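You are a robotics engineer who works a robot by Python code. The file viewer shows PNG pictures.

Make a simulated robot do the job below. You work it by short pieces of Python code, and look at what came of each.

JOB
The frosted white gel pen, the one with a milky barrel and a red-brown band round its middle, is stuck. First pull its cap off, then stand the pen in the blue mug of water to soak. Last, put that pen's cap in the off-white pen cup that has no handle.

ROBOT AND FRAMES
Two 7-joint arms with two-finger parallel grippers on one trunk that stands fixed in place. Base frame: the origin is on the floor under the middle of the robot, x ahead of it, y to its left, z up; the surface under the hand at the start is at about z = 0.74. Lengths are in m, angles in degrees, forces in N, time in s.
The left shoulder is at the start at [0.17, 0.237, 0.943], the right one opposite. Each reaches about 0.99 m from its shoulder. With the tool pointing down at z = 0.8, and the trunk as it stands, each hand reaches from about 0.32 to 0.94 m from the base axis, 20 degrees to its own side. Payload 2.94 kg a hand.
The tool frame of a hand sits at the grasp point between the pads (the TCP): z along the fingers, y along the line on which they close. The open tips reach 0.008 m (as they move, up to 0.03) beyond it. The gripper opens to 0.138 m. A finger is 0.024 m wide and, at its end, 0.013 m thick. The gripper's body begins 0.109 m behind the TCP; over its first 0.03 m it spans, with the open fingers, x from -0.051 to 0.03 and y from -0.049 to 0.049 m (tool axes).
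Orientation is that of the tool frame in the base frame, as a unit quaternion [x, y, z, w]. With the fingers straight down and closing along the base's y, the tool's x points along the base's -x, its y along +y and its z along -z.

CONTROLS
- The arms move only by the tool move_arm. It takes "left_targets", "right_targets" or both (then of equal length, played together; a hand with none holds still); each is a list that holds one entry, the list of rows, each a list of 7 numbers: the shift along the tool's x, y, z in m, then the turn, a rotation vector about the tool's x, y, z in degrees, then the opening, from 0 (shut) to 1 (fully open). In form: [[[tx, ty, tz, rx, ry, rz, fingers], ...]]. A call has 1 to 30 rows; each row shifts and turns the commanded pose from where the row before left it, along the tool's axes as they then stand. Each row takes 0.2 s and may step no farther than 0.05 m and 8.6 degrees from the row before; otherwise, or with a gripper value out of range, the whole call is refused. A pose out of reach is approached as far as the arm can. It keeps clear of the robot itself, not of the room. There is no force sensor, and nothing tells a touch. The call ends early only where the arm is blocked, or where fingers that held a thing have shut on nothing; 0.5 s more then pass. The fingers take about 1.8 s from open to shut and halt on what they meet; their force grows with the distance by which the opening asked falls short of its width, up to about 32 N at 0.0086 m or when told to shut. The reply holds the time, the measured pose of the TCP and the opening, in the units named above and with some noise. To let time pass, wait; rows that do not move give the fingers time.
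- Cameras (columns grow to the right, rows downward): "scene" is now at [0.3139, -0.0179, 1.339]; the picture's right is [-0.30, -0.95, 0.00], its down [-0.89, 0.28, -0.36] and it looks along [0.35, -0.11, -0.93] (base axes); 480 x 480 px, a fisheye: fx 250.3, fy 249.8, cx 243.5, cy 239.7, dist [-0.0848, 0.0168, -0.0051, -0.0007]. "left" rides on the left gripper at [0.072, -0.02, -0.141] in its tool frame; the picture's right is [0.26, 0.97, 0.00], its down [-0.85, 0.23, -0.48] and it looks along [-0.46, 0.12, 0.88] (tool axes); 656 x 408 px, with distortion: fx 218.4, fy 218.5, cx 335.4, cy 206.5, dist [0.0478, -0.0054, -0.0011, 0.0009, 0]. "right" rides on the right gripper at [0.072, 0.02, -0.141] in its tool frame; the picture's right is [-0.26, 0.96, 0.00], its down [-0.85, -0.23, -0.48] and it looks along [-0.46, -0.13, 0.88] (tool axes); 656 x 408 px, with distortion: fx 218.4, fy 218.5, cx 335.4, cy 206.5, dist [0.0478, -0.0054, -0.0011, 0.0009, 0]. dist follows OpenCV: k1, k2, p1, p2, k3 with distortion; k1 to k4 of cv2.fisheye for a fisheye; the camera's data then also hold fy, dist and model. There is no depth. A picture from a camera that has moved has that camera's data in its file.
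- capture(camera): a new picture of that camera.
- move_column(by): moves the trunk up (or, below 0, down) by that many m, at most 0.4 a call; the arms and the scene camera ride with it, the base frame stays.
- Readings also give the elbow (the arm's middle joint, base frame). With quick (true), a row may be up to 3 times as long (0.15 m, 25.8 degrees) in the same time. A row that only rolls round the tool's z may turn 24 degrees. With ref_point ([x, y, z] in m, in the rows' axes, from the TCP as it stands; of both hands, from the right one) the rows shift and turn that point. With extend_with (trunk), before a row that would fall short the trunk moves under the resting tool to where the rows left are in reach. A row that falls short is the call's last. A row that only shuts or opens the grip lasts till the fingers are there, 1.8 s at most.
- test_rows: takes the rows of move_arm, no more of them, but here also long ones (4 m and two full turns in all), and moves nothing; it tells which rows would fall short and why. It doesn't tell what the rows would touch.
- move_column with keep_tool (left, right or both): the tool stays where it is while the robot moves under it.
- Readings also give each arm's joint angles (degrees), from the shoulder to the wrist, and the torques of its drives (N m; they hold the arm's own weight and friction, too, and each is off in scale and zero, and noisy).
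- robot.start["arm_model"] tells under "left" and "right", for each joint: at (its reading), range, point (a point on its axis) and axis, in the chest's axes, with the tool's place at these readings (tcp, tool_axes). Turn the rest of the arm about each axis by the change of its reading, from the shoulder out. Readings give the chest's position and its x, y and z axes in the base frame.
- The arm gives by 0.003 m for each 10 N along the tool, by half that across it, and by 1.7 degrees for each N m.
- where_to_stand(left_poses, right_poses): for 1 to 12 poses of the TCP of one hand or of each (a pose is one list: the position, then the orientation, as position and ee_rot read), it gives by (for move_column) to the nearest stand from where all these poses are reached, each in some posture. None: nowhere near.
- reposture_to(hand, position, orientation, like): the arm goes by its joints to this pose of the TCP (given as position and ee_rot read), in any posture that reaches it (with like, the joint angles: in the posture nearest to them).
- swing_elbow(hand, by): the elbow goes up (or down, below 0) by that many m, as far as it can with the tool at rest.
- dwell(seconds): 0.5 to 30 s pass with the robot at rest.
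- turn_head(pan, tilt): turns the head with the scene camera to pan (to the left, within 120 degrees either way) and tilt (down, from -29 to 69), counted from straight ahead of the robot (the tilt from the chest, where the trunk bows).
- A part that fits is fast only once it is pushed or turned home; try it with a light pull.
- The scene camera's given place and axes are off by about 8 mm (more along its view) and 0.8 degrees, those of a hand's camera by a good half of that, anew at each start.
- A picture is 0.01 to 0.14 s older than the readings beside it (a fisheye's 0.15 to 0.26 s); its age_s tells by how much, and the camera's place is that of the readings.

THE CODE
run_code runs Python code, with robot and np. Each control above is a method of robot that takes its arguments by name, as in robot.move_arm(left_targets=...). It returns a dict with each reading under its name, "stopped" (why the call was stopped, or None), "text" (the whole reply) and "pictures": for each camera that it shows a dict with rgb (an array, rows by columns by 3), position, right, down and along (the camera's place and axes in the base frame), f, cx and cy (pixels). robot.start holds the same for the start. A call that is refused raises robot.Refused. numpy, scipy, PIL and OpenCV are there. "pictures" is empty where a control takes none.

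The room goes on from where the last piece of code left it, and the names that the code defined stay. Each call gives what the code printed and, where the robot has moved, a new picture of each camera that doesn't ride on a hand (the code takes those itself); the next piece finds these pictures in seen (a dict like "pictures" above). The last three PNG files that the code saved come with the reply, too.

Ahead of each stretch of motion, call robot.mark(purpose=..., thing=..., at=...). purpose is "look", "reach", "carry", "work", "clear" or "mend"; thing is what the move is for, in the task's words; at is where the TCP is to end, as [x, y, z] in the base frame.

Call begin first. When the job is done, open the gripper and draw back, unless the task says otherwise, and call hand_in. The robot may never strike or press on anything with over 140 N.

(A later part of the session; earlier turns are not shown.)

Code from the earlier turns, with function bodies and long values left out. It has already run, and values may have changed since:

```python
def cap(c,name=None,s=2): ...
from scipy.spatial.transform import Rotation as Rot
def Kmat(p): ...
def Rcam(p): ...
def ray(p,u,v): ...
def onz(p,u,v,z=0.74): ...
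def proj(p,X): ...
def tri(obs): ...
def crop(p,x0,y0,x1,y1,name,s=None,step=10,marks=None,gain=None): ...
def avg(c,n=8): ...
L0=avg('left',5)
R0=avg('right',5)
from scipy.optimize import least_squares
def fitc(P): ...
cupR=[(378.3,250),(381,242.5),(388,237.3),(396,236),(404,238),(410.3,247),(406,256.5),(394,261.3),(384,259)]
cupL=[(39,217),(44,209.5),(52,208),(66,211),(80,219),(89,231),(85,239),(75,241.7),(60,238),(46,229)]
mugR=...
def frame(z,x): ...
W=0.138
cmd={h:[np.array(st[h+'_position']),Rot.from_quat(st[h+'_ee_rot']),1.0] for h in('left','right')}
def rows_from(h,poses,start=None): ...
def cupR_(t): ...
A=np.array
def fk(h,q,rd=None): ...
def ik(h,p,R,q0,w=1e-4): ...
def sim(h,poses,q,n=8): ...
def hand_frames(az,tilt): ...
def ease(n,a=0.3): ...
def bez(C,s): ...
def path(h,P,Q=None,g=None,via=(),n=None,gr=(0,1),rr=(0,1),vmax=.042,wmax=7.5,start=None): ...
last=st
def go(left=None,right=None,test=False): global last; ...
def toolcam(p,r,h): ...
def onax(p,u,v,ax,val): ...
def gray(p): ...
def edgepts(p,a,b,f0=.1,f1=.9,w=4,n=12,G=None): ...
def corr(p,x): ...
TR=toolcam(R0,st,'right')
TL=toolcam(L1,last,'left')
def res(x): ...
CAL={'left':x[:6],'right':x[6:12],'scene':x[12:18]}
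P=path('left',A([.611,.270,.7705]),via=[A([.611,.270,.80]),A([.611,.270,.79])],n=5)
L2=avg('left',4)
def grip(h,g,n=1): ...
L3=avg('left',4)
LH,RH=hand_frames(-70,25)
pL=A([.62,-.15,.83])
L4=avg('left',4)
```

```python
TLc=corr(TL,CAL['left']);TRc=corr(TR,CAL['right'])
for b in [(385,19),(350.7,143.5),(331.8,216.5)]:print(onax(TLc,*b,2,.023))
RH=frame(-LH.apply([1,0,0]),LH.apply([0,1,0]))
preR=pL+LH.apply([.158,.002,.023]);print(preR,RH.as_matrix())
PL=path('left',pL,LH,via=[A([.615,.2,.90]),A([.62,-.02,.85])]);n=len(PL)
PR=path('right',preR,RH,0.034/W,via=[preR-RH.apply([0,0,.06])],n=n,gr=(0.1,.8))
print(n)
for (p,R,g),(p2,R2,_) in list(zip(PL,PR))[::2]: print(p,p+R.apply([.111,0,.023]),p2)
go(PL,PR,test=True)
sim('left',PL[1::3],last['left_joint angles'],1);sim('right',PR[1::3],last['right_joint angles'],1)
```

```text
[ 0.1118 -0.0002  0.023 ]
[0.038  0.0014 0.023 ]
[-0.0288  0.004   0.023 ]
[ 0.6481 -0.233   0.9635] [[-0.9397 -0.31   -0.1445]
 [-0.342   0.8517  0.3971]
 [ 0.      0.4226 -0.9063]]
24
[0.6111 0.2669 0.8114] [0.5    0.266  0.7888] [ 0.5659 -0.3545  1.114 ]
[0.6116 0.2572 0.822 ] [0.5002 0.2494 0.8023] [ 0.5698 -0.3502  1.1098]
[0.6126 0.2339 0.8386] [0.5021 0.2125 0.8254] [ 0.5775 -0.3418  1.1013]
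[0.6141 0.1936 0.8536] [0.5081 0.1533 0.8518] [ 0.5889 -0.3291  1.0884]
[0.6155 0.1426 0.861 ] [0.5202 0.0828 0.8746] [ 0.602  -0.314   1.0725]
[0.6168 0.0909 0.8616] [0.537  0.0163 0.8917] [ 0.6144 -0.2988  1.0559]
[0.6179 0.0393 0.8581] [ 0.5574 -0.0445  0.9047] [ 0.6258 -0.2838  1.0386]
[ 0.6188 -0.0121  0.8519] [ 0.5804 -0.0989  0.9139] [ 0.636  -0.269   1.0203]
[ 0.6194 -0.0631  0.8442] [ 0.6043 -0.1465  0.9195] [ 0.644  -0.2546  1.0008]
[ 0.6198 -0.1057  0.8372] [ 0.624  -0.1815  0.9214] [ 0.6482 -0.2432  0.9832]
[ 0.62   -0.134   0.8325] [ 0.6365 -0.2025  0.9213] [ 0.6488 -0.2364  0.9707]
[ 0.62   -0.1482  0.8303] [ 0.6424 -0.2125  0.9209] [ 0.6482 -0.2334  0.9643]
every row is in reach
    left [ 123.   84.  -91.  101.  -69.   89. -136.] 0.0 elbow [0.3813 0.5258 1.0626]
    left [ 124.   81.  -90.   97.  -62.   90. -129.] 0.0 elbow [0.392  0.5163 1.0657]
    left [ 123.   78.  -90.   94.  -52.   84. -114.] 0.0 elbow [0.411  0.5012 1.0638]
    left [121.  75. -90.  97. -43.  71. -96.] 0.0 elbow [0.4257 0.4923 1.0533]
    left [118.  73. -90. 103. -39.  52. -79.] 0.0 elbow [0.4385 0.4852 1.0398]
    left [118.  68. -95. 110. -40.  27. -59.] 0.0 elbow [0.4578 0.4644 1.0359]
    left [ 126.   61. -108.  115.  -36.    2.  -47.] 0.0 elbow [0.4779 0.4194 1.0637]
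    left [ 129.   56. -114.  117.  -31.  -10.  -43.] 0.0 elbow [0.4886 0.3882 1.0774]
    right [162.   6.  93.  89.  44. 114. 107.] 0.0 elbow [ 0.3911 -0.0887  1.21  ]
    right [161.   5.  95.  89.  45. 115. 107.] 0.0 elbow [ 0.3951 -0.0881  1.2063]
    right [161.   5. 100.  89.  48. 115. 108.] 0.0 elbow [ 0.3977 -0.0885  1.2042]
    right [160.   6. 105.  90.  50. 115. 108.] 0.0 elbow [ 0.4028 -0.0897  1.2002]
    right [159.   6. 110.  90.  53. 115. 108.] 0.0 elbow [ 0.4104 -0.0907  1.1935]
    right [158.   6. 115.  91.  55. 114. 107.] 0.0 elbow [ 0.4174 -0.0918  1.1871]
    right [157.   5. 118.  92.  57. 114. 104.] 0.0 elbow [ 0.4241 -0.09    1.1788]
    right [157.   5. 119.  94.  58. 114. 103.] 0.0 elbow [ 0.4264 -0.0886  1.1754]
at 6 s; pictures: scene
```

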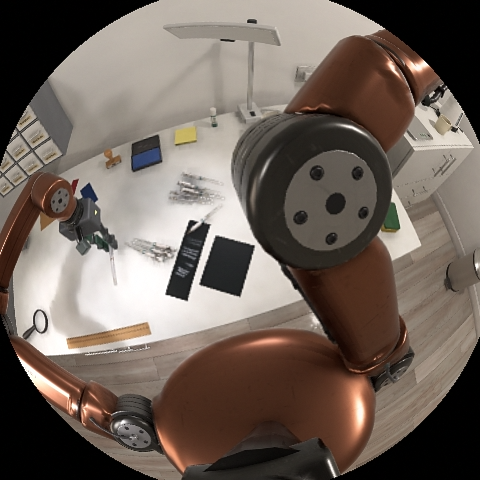

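```python
pL=A([.605,-.15,.83]);preR=pL+LH.apply([.160,.0,.023])
PL=path('left',pL,LH,via=[A([.61,.2,.90]),A([.605,-.02,.85])]);n=len(PL)
PR=path('right',preR,RH,0.034/W,via=[preR-RH.apply([0,0,.06])],n=n,gr=(0.1,.8))
t=robot.test_rows(left_targets=[rows_from('left',PL)],right_targets=[rows_from('right',PR)])['text'];print(t)
if t.startswith('every row'):
    robot.mark(purpose='carry',thing="the frosted white gel pen, to the right hand",at=list(map(float,pL)))
    r=go(PL,PR)
    L5=avg('left',5);R5=avg('right',5);crop(L5,0,0,656,408,'a',s=2,step=50);crop(R5,0,0,656,408,'b',s=2,step=50)
```

```text
every row is in reach
left cmd [ 0.605 -0.15   0.83 ] meas [0.6056, -0.1507, 0.8312] rot err [0.1541 0.1173 0.1935] w 0.0161 
  q [134.9, 54.8, -118.5, 117.8, -41.8, -12.3, -28.5] tau [20.52, 2.71, 11.07, -2.32, 0.9, -1.14, -0.21] elbow [0.484, 0.3743, 1.1015]
right cmd [ 0.6353 -0.2331  0.9653] meas [0.635, -0.2336, 0.9656] rot err [0.4801 0.0824 0.2266] w 0.0347 
  q [156.4, 3.1, 116.8, 96.5, 57.5, 115.1, 100.4] tau [20.71, 5.31, -8.03, -4.84, 1.27, 0.78, 0.19] elbow [0.4246, -0.0801, 1.17]
stopped None t 11.2
at 11 s; pictures: scene, a.png, b.png
```

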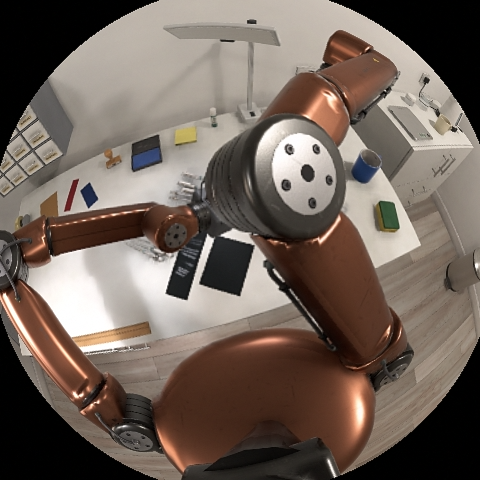

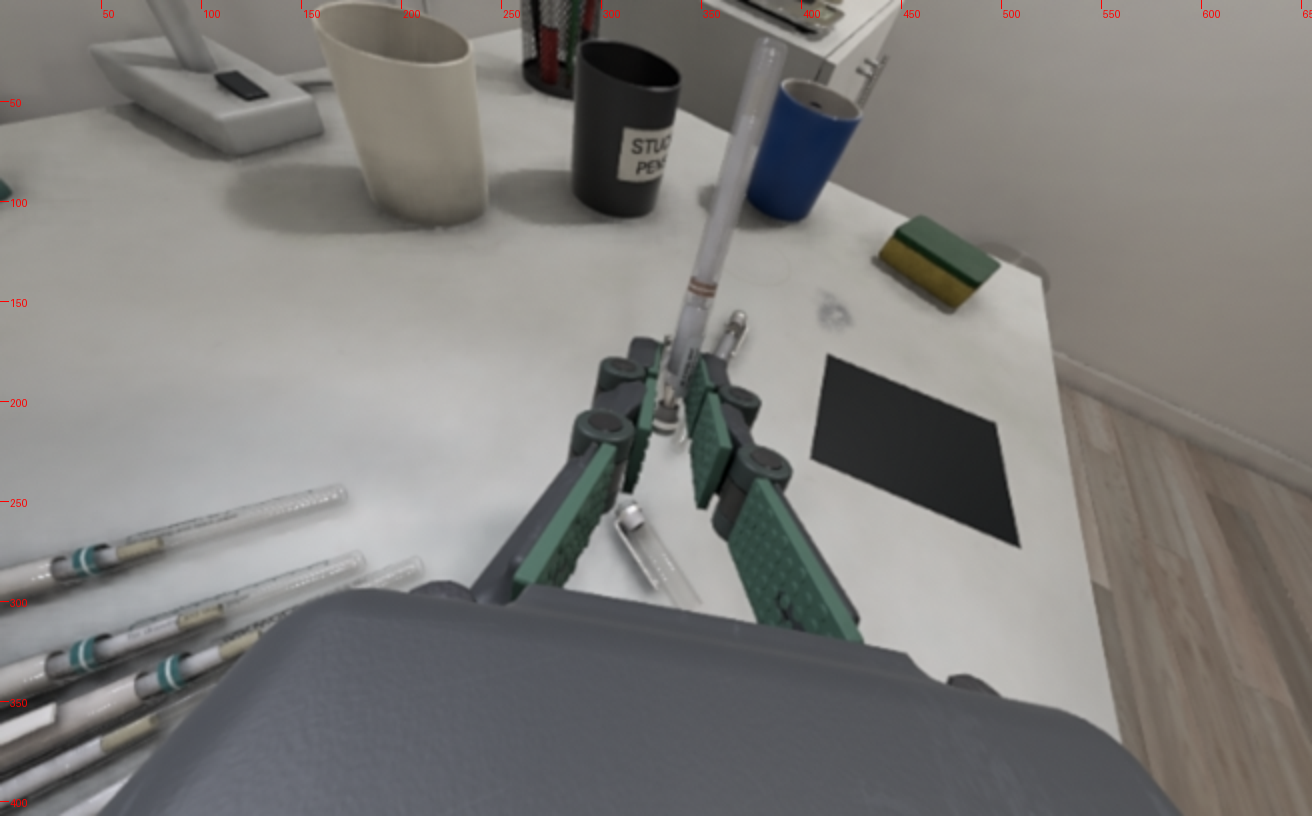

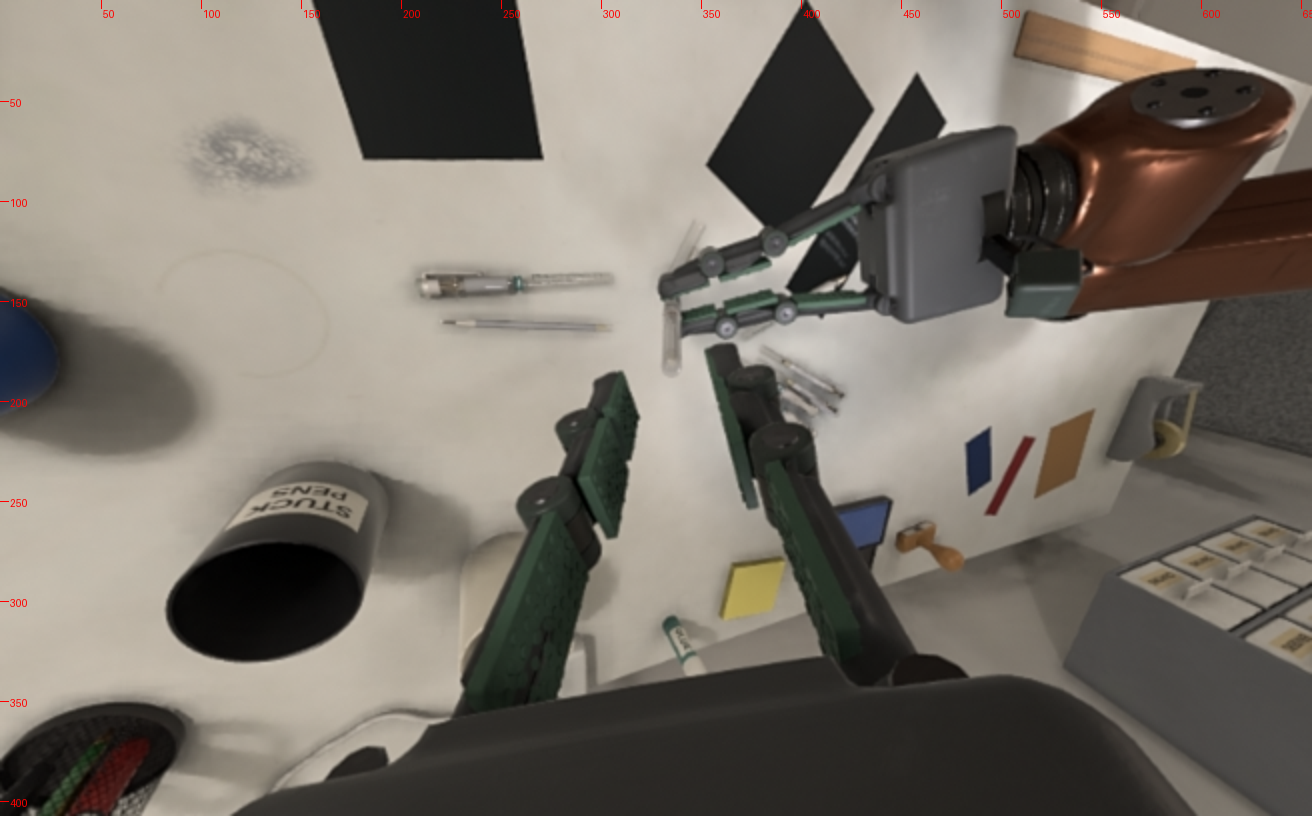

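```python
def pose(h,r=None): r=r or last;return A(r[h+'_position']),Rot.from_quat(r[h+'_ee_rot'])
def intool(h,X): p,R=pose(h);return R.inv().apply(X-p)
def fromtool(h,X): p,R=pose(h);return R.apply(X)+p
L5c=corr(L5,CAL['left']);R5c=corr(R5,CAL['right']);S5=avg('scene',4);r5=last
pts=[fromtool('left',X) for X in ([.111,0,.023],[.038,.0014,.023])]
m=list(proj(R5c,pts))+list(proj(TRc,[[sx*.0114,sy*.0177,.028] for sx in(1,-1) for sy in(1,-1)]));print(m)
crop(R5,290,120,380,220,'a',step=5,marks=m)
print([intool('right',X) for X in pts])
crop(L5,150,0,260,125,'b',step=5);crop(L5,360,10,440,120,'c',step=5)
```

```text
[array([335.6942, 183.264 ]), array([335.4624, 158.8415]), array([351.2378, 175.0337]), array([309.3588, 186.1414]), array([357.5934, 199.5467]), array([317.9068, 209.439 ])]
[array([-0.0005,  0.0005,  0.0479]), array([0.0006, 0.001 , 0.1209])]
at 11 s; pictures: a.png, b.png, c.png
```

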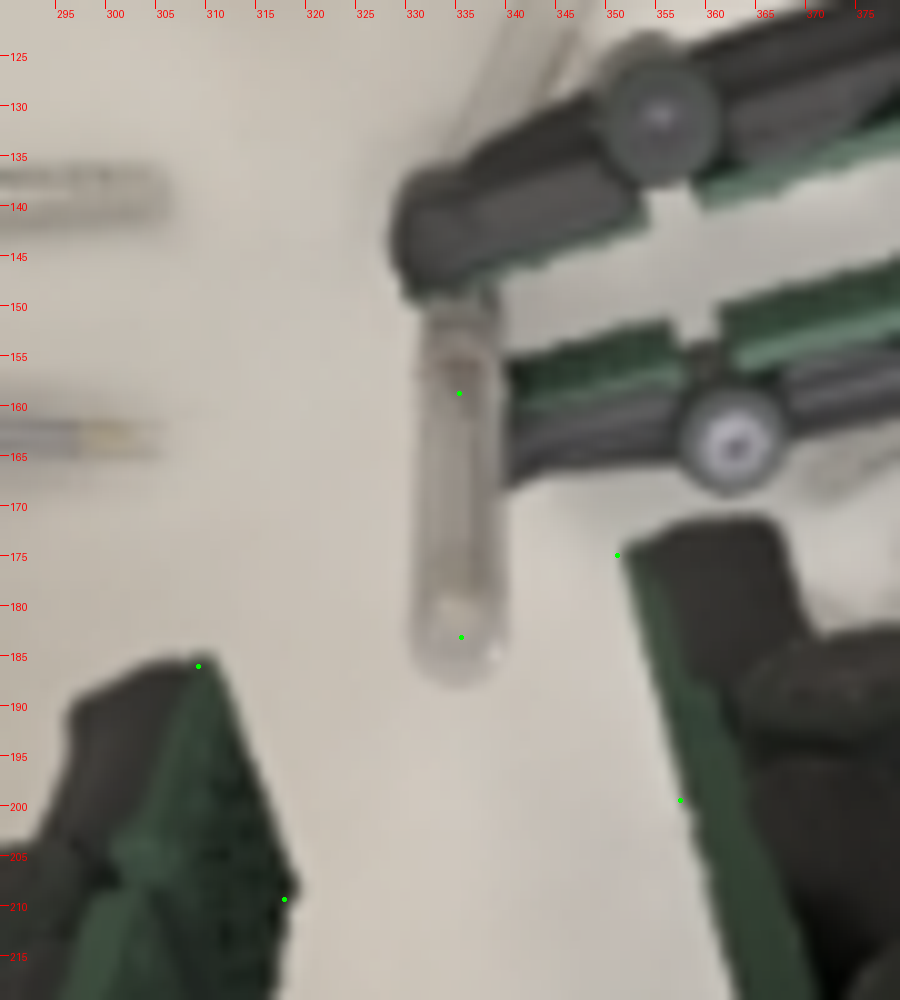

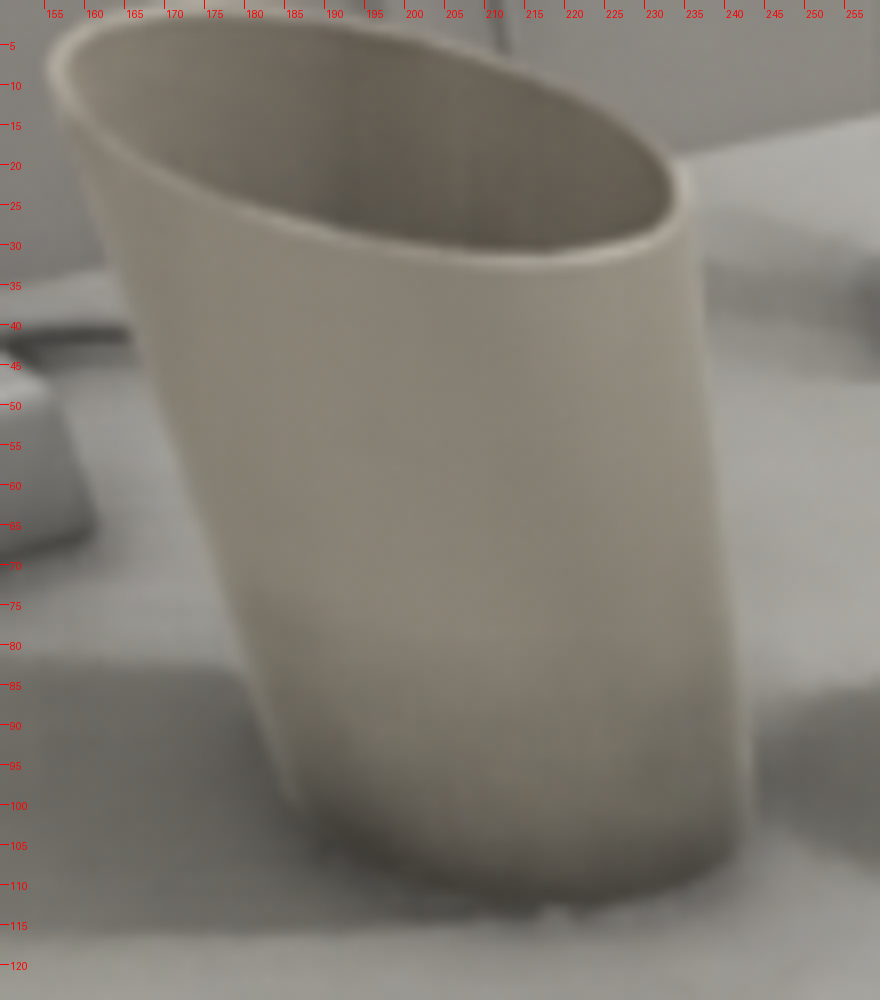

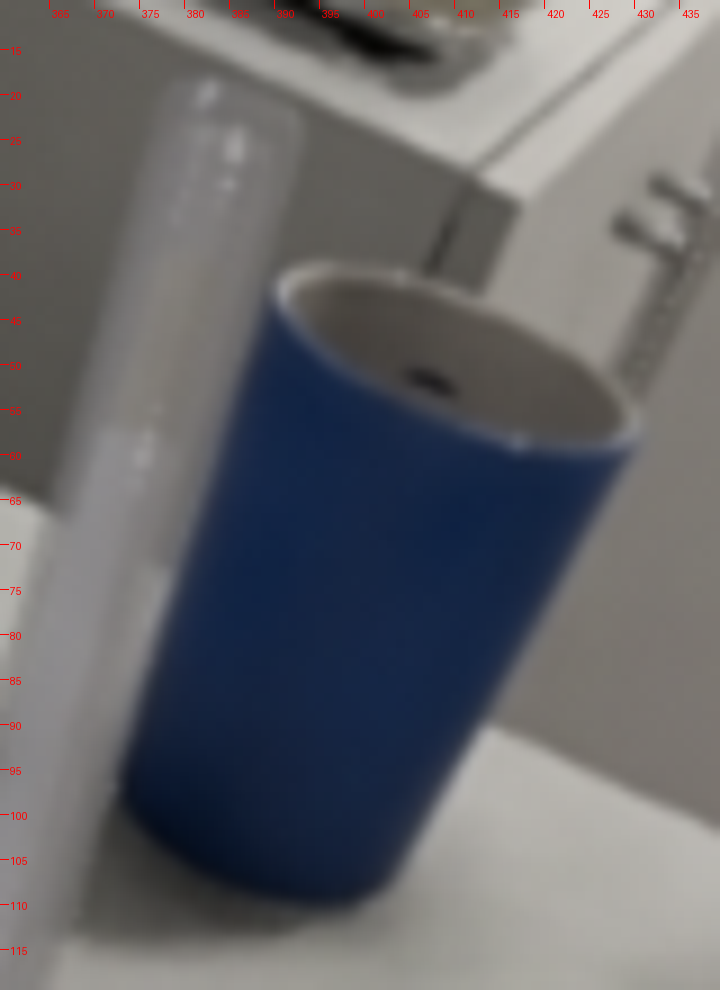

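```python
def fitrim(obs,x0):
    def f(x): return np.concatenate([[np.linalg.norm(onz(p,*q,x[2])[:2]-x[:2])-x[3] for q in Q] for p,Q in obs])
    s=least_squares(f,x0);return s.x,np.std(s.fun)
R0c=corr(R0,CAL['right']);L0c=corr(L0,CAL['left'])
cupL5=[(156.7,8),(163,2.5),(177,0.3),(195,2.5),(215,9),(230,17),(234.7,23),(231,29.3),(216,32),(195,29.6),(175,23.5),(161,15.5)]
mugL5=[(391,42),(395,39.5),(404,40),(415,43.7),(425,49.7),(430,56),(426,59),(417,58.5),(405,54.5),(395,48)]
print('cup',fitrim([(R0c,cupR),(L0c,cupL),(L5c,cupL5)],[.86,-.286,.837,.038]))
print('mug',fitrim([(R0c,mugR),(L5c,mugL5)],[.646,-.537,.83,.038]))
gR=cmd['right'][0]+RH.apply([0,0,.044])
robot.mark(purpose='reach',thing="the frosted white gel pen's barrel",at=list(map(float,gR)))
r=go(right=path('right',gR,g=.024/W,n=5))
L6=avg('left',4);R6=avg('right',4)
pts=[fromtool('left',X) for X in ([.111,0,.023],[.038,.0014,.023])];print([intool('right',X) for X in pts])
crop(R6,290,130,390,240,'a',step=5,marks=proj(TRc,[[0,0,.004],[0,0,.03],[0,0,.077]]));crop(L6,300,0,450,150,'b')
```

```text
cup (array([ 0.8603, -0.2886,  0.8356,  0.0383]), np.float64(0.0013191500329383546))
mug (array([ 0.642 , -0.5339,  0.8346,  0.0373]), np.float64(0.0013874805412946167))
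right cmd [ 0.6289 -0.2157  0.9254] meas [0.6296, -0.2167, 0.9247] rot err [ 0.0539 -0.2113  0.1411] w 0.0246 
  q [155.5, -0.6, 119.4, 102.6, 60.2, 111.7, 98.8] tau [20.46, 5.15, -8.17, -3.85, 1.25, 0.76, 0.06] elbow [0.4226, -0.0544, 1.1551]
stopped None t 12.6
[array([0.0009, 0.0009, 0.0034]), array([0.0023, 0.0009, 0.0764])]
at 13 s; pictures: scene, a.png, b.png
```

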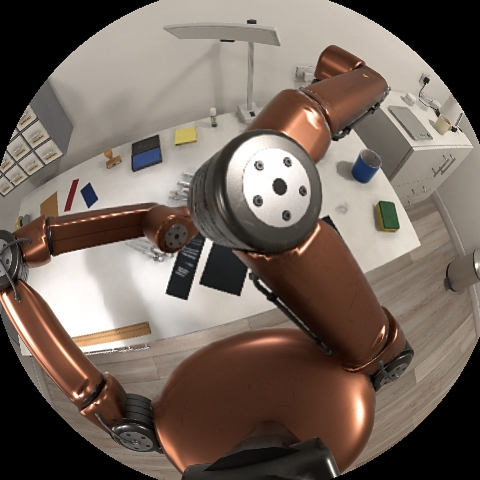

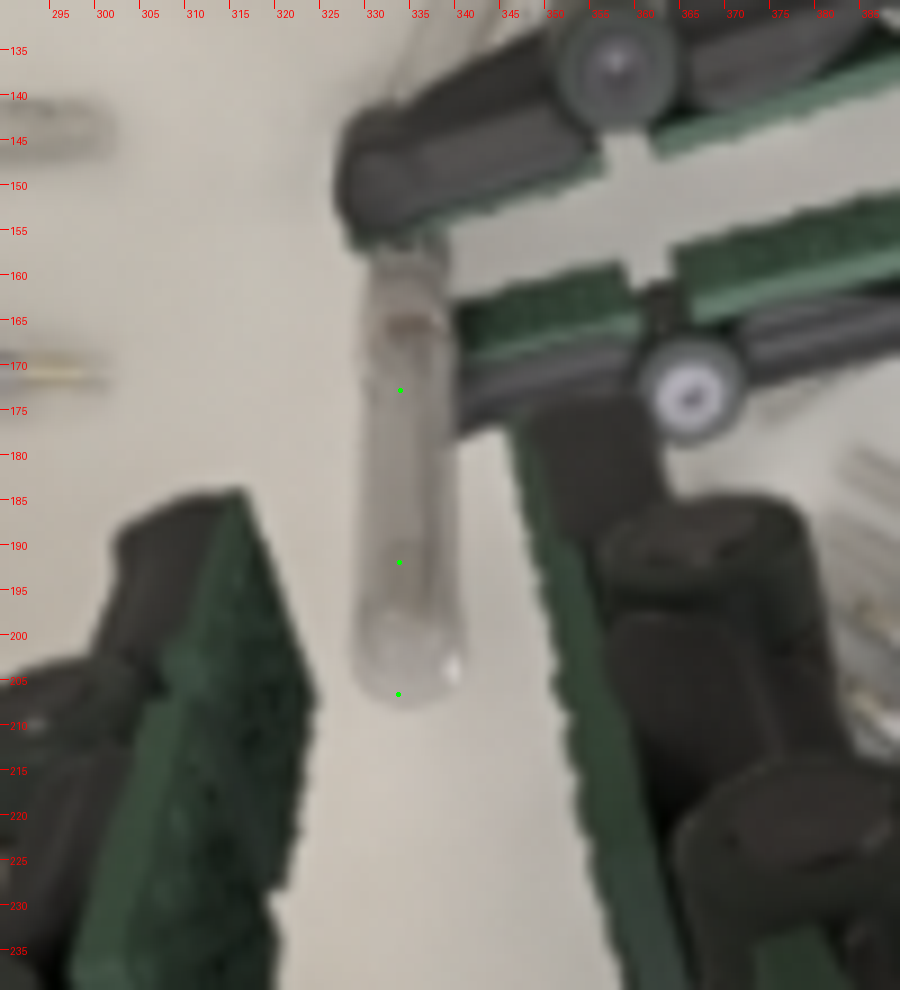

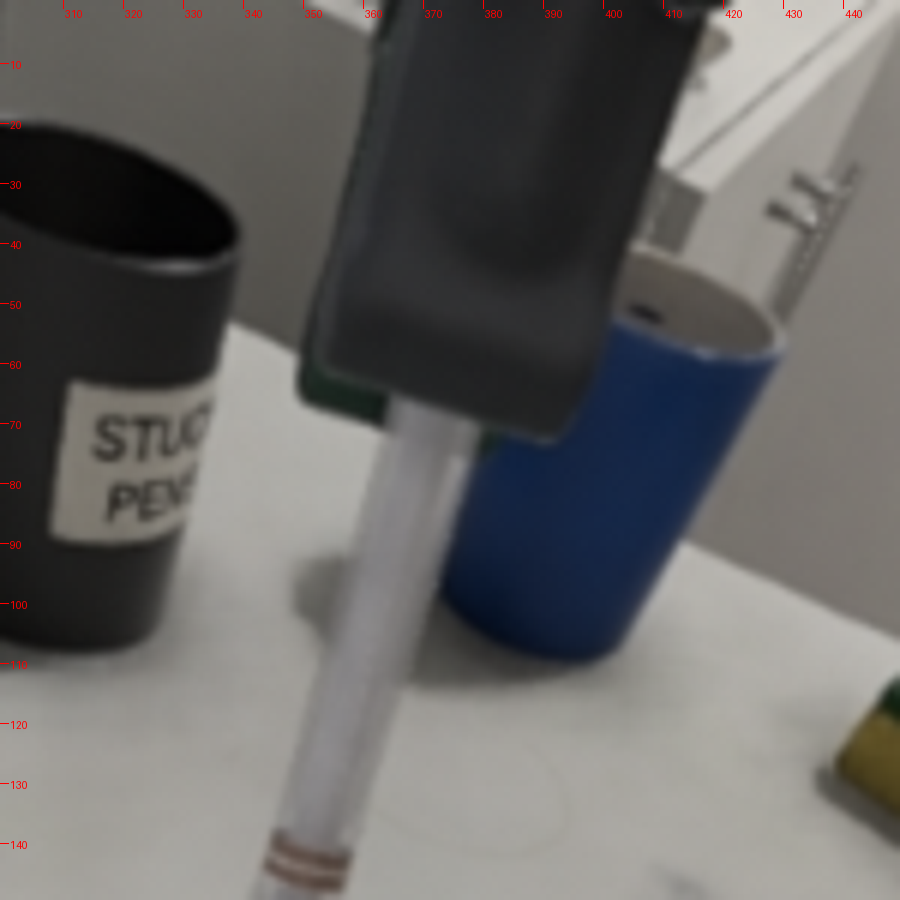

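```python
r=go(right=grip('right',0.0))
R7=avg('right',3);L7=avg('left',3)
ax=RH.apply([-.025,0,-1]);ax/=np.linalg.norm(ax)
if 0.005<r['right_gripper_width']<0.013 and r['left_gripper_width']>0.011:
    robot.mark(purpose='work',thing="pull the cap off the frosted white gel pen",at=list(map(float,gR+ax*.072)))
    r=go(right=path('right',gR+ax*.016,n=5))
print(r['left_position'],r['left_gripper_width'],r['left_joint torques'])
L8=avg('left',4);R8=avg('right',4)
crop(R8,290,130,390,240,'a',step=5);crop(L7,290,30,430,230,'b');crop(L8,290,30,430,230,'c')
```

```text
right cmd [ 0.6289 -0.2157  0.9254] meas [0.63, -0.2163, 0.9248] rot err [ 0.0388 -0.0767  0.0554] w 0.0103 
  q [155.5, -0.6, 119.4, 102.5, 60.2, 111.7, 98.8] tau [20.72, 6.08, -8.5, -4.45, 1.27, 0.71, 0.14] elbow [0.4226, -0.0544, 1.1551]
stopped None t 13.6
right cmd [ 0.6316 -0.2219  0.9399] meas [0.6316, -0.2209, 0.9407] rot err [-0.0325 -0.3164  0.0023] w 0.0103 
  q [155.9, 0.5, 118.2, 100.8, 59.3, 113.0, 99.2] tau [20.49, 4.59, -8.21, -5.25, 1.19, 1.17, 0.14] elbow [0.4217, -0.0627, 1.1614]
stopped None t 15.0
[0.6049, -0.1516, 0.8312] 0.0161 [19.46, 3.85, 11.09, -2.9, 0.83, -1.26, -0.15]
at 15 s; pictures: scene, a.png, b.png, c.png
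```

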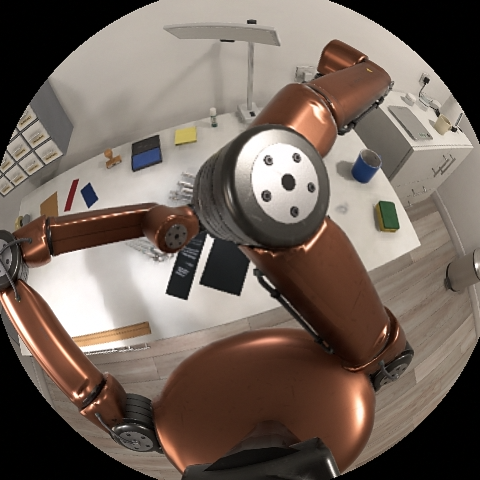

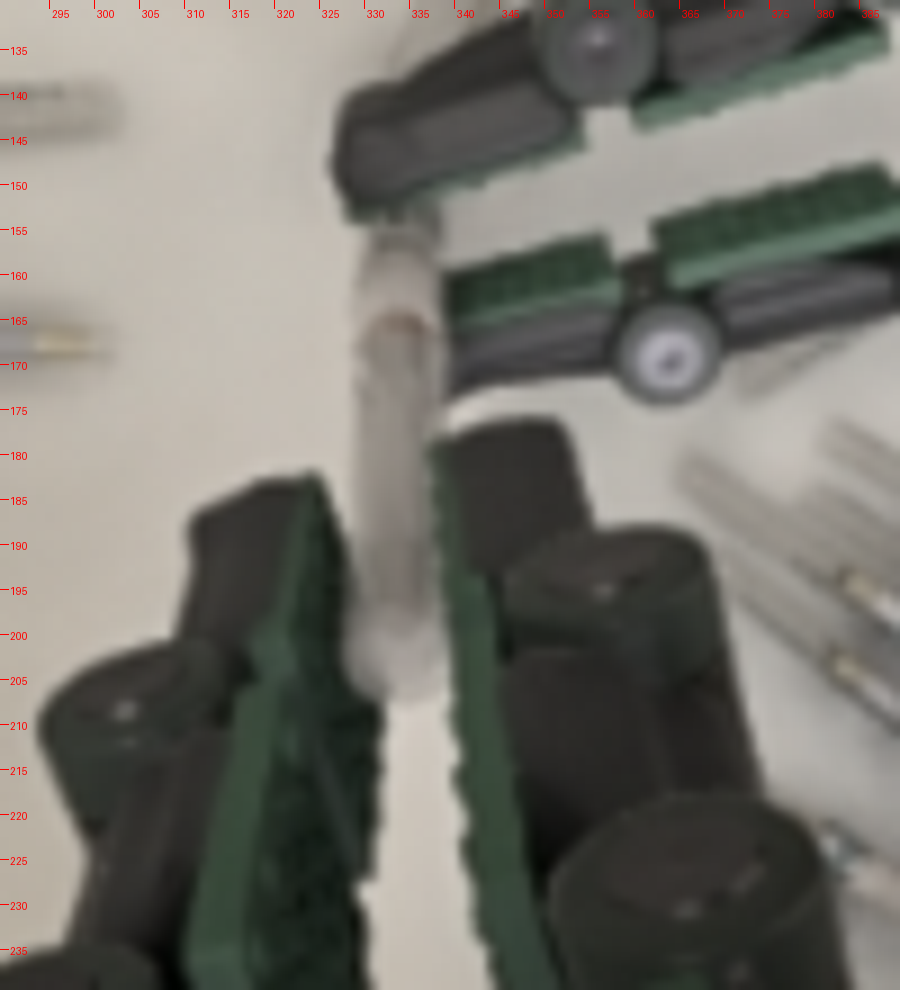

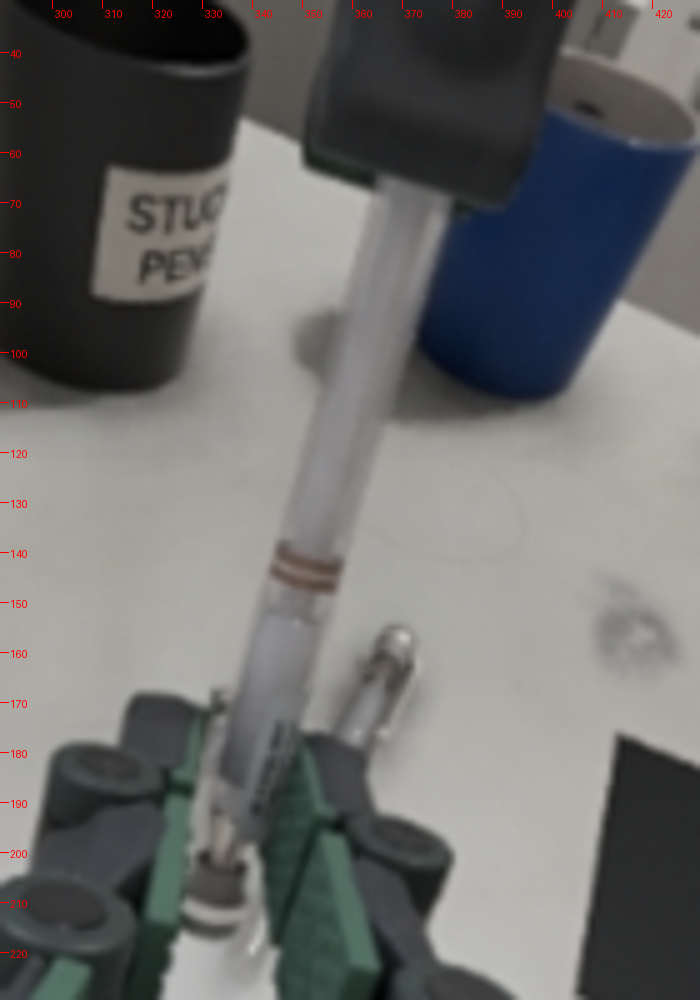

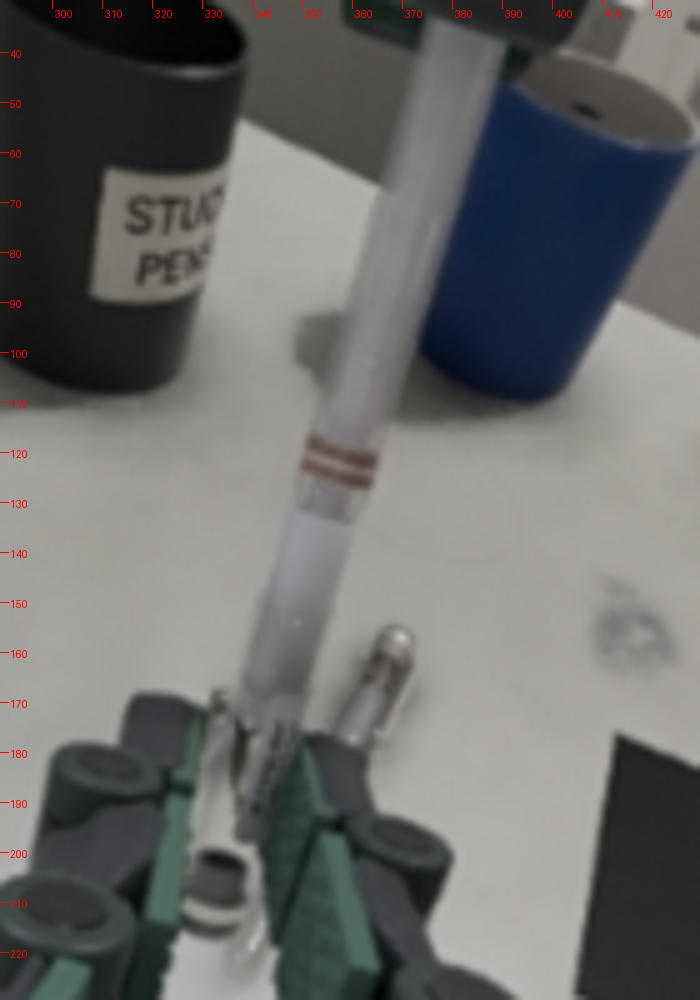

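```python
P=path('right',gR+ax*.070,n=4);go(right=P,test=True)
r=go(right=P)
L9=avg('left',5);R9=avg('right',5)
crop(R9,290,120,390,230,'a',step=5);crop(L9,290,20,430,230,'b')
```

```text
every row is in reach
right cmd [ 0.6407 -0.2428  0.9888] meas [0.6411, -0.2416, 0.9882] rot err [-0.0368 -0.3408  0.1124] w 0.0103 
  q [158.7, 7.1, 118.6, 91.9, 55.5, 115.2, 103.3] tau [21.01, 4.07, -8.06, -5.04, 1.26, 0.79, 0.16] elbow [0.4179, -0.0967, 1.191]
stopped None t 16.5
at 17 s; pictures: scene, a.png, b.png
```

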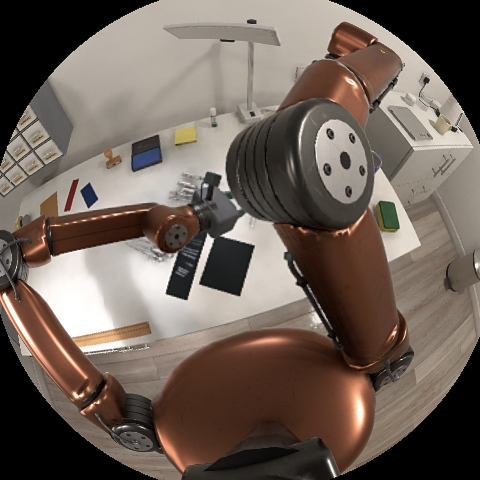

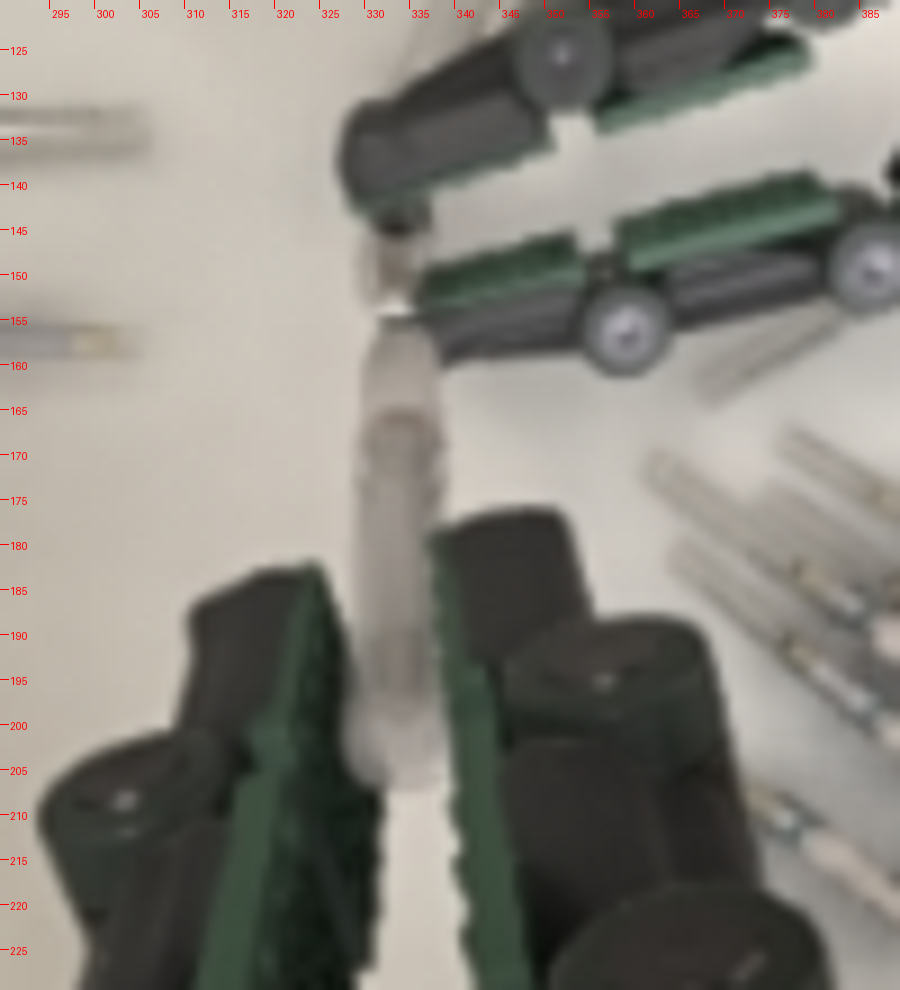

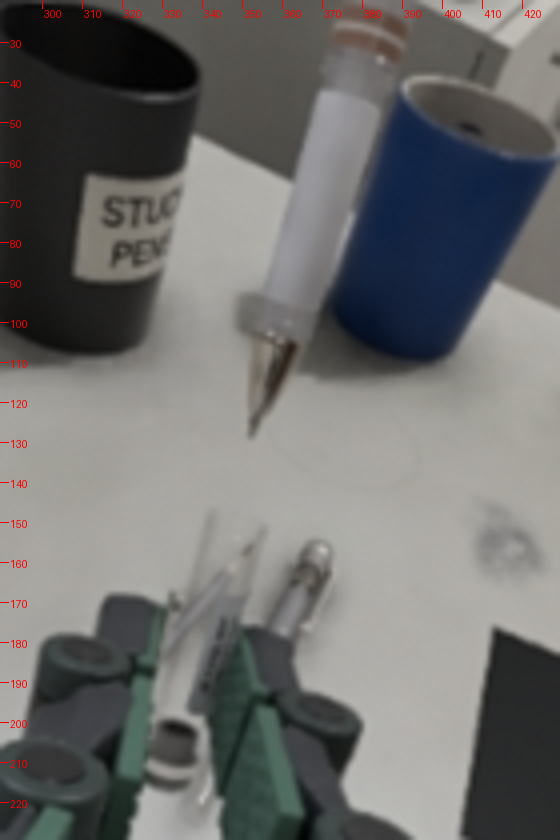

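```python
L9c=corr(L9,CAL['left']);Lr=toolcam(L9c,last,'right');tip=onax(Lr,352,129,1,0.0003);band=onax(Lr,382.5,28,1,0.0003);print('tip',tip,'band',band,proj(TRc,[tip,band]))
print('cap mouth',onax(TLc,349,149,2,.023),'top',onax(TLc,331.8,216.5,2,.023))
mug=A([.643,-.535]);h=A([np.cos(np.radians(-70)),np.sin(np.radians(-70)),0]);up=A([0,0,1.])
t=np.radians(14);RM=frame(-(h*np.sin(t)+up*np.cos(t)),RH.apply([1,0,0]))
tipend=np.r_[mug,.748]+h*.004
tipab=np.r_[mug,.857]+h*.004
pend=tipend-RM.apply(tip);pab=tipab-RM.apply(tip);print(pend,pab)
P=path('right',pab,RM,via=[cmd['right'][0]+A([0,-.06,.012]),pab+A([0,.04,.012])],vmax=.036)
P2=path('right',pend,start=P[-1],n=7)
print(len(P));print(A([p+R.apply(tip) for p,R,g in P]))
t=robot.test_rows(right_targets=[rows_from('right',P+P2)])['text'];print(t)
if t.startswith('every row') and abs(tip[2]-.137)<.008:
    robot.mark(purpose='carry',thing="the uncapped gel pen, into the blue mug of water",at=list(map(float,pend)))
    r=go(right=P)
    L10=avg('left',5);R10=avg('right',5);S10=avg('scene',3)
    crop(R10,0,0,656,408,'a',s=2,step=50);crop(R10,280,90,390,200,'b',step=5);crop(L10,360,0,450,120,'c',step=5)
```

```text
tip [0.0047 0.0003 0.135 ] band [0.0052 0.0003 0.0763] [[333.3934 153.3916]
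 [332.9342 168.3129]]
cap mouth [0.0337 0.0014 0.023 ] top [-0.0288  0.004   0.023 ]
[ 0.6601 -0.5681  0.8789] [ 0.6601 -0.5681  0.9879]
13
[[ 0.6168 -0.1954  0.8673]
 [ 0.6175 -0.21    0.8687]
 [ 0.619  -0.2345  0.8701]
 [ 0.6216 -0.2688  0.871 ]
 [ 0.6248 -0.3071  0.8711]
 [ 0.6282 -0.3454  0.8707]
 [ 0.6316 -0.3838  0.8697]
 [ 0.6351 -0.4221  0.8682]
 [ 0.6385 -0.4605  0.8661]
 [ 0.6414 -0.4948  0.8635]
 [ 0.6433 -0.5194  0.8607]
 [ 0.6442 -0.534   0.8582]
 [ 0.6444 -0.5388  0.857 ]]
every row is in reach
right cmd [ 0.6601 -0.5681  0.9879] meas [0.6597, -0.5672, 0.9887] rot err [ 0.0044 -0.0653  0.384 ] w 0.0103 
  q [145.8, 46.8, 112.2, 48.8, 48.9, 112.8, 97.7] tau [20.22, -4.32, -4.3, -4.75, 1.09, 0.44, 0.02] elbow [0.4475, -0.3622, 1.1625]
stopped None t 20.3
at 20 s; pictures: scene, a.png, b.png, c.png
```

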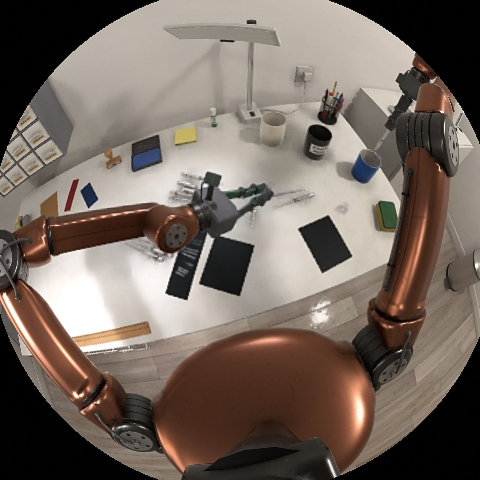

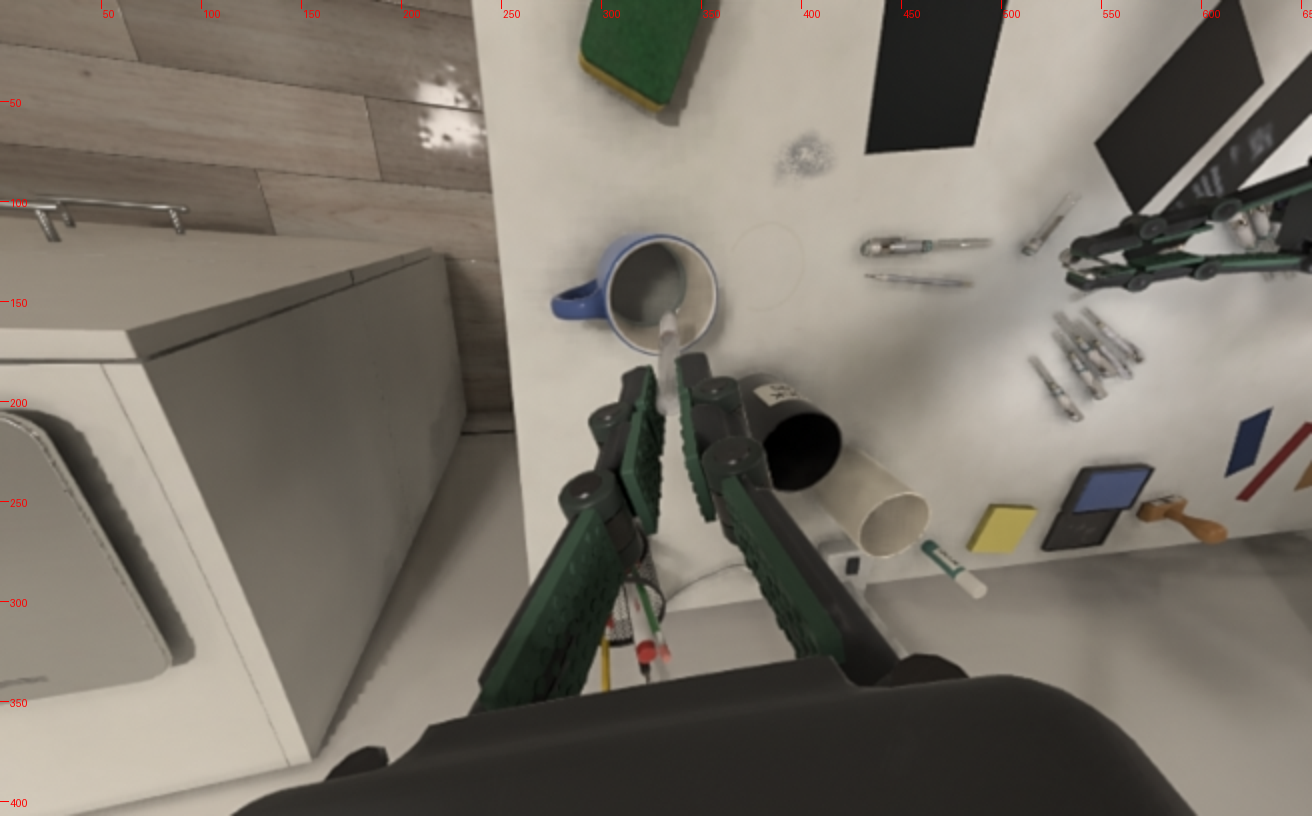

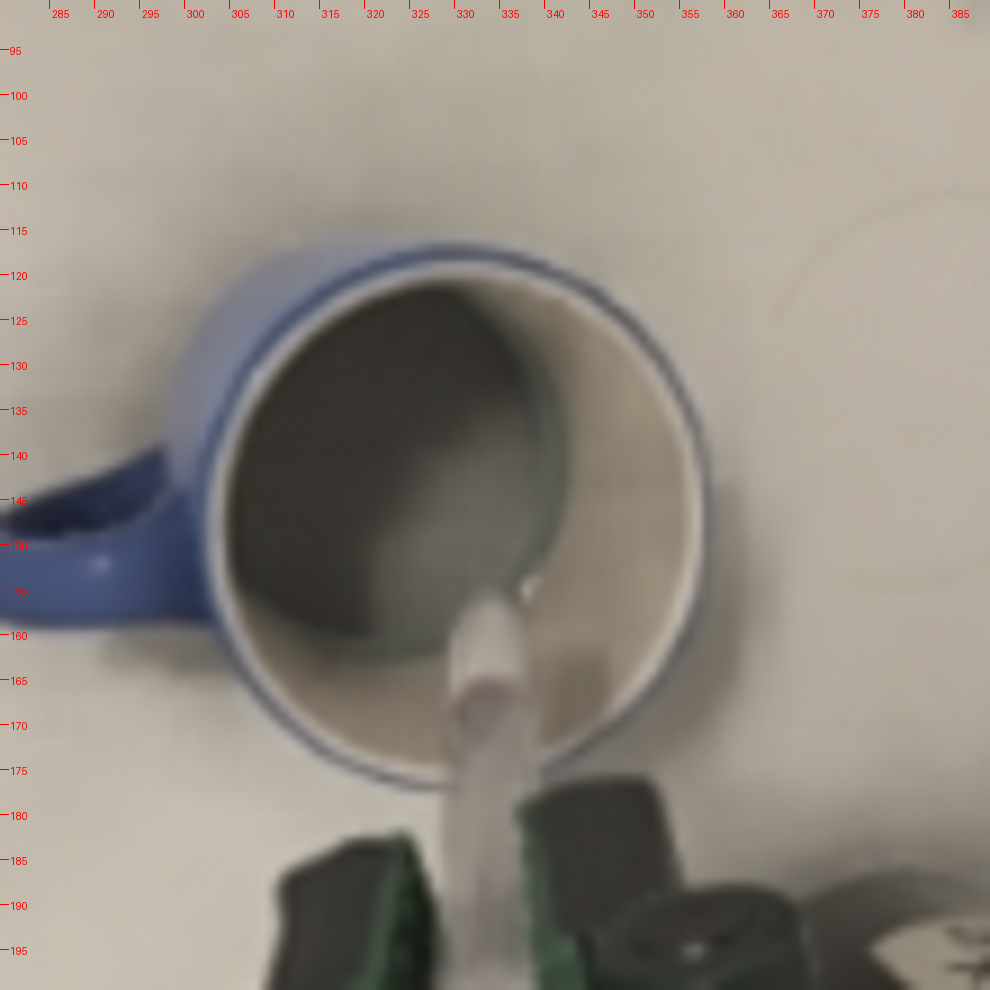

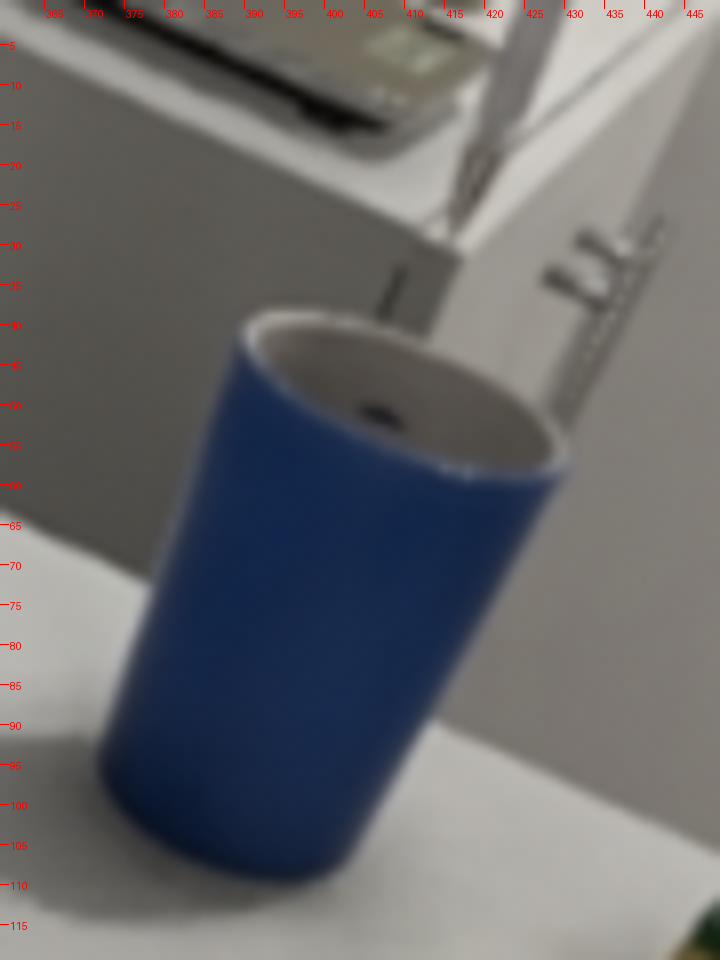

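```python
R10c=corr(R10,CAL['right']);L10c=corr(L10,CAL['left']);S10c=corr(S10,CAL['scene'])
mugR10=[(303.5,148),(307,133),(317,123),(330,119.5),(343,122.7),(353,133),(356.7,147),(353,162),(344,172),(327,175.3),(314,171),(306,161)]
print(fitrim([(R10c,mugR10),(L5c,mugL5)],[.646,-.537,.83,.038]),fitrim([(R10c,mugR10),(R0c,mugR)],[.646,-.537,.83,.038]))
print(fitc([onz(R10c,*q,.834) for q in mugR10]))
print('tip',fromtool('right',tip),tri([(L10c,415.5,30),(R10c,333.4,153.4)]),proj(L10c,fromtool('right',tip)))
bot=[(327,121.5),(335,127),(339,137),(338.5,146),(335,153),(327,158.7),(318,160),(310,158)]
for z in(.742,.746,.75,.755):print(z,fitc([onz(R10c,*q,z) for q in bot]))
crop(R10,400,210,480,290,'a',step=5);crop(S10,245,95,400,200,'b')
```

```text
(array([ 0.6428, -0.5372,  0.8337,  0.0372]), np.float64(0.00176256333205164)) (array([ 0.6454, -0.5362,  0.8296,  0.0376]), np.float64(0.0004908807491381726))
(array([ 0.6448, -0.5372]), np.float64(0.0369560230372509), np.float64(0.00044568122181968953))
tip [ 0.6441 -0.5378  0.8578] (array([ 0.6447, -0.5396,  0.8601]), [0.0006, 0.0006]) [[414.5544  31.8141]]
0.742 (array([ 0.6467, -0.5351]), np.float64(0.03348725733713122), np.float64(0.00046563135442980125))
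0.746 (array([ 0.6462, -0.5358]), np.float64(0.03314004316534151), np.float64(0.0004608034342611866))
0.75 (array([ 0.6456, -0.5365]), np.float64(0.03279282899354662), np.float64(0.0004559755140925335))
0.755 (array([ 0.645 , -0.5374]), np.float64(0.03235881127879431), np.float64(0.0004499406138817654))
at 20 s; pictures: a.png, b.png
```

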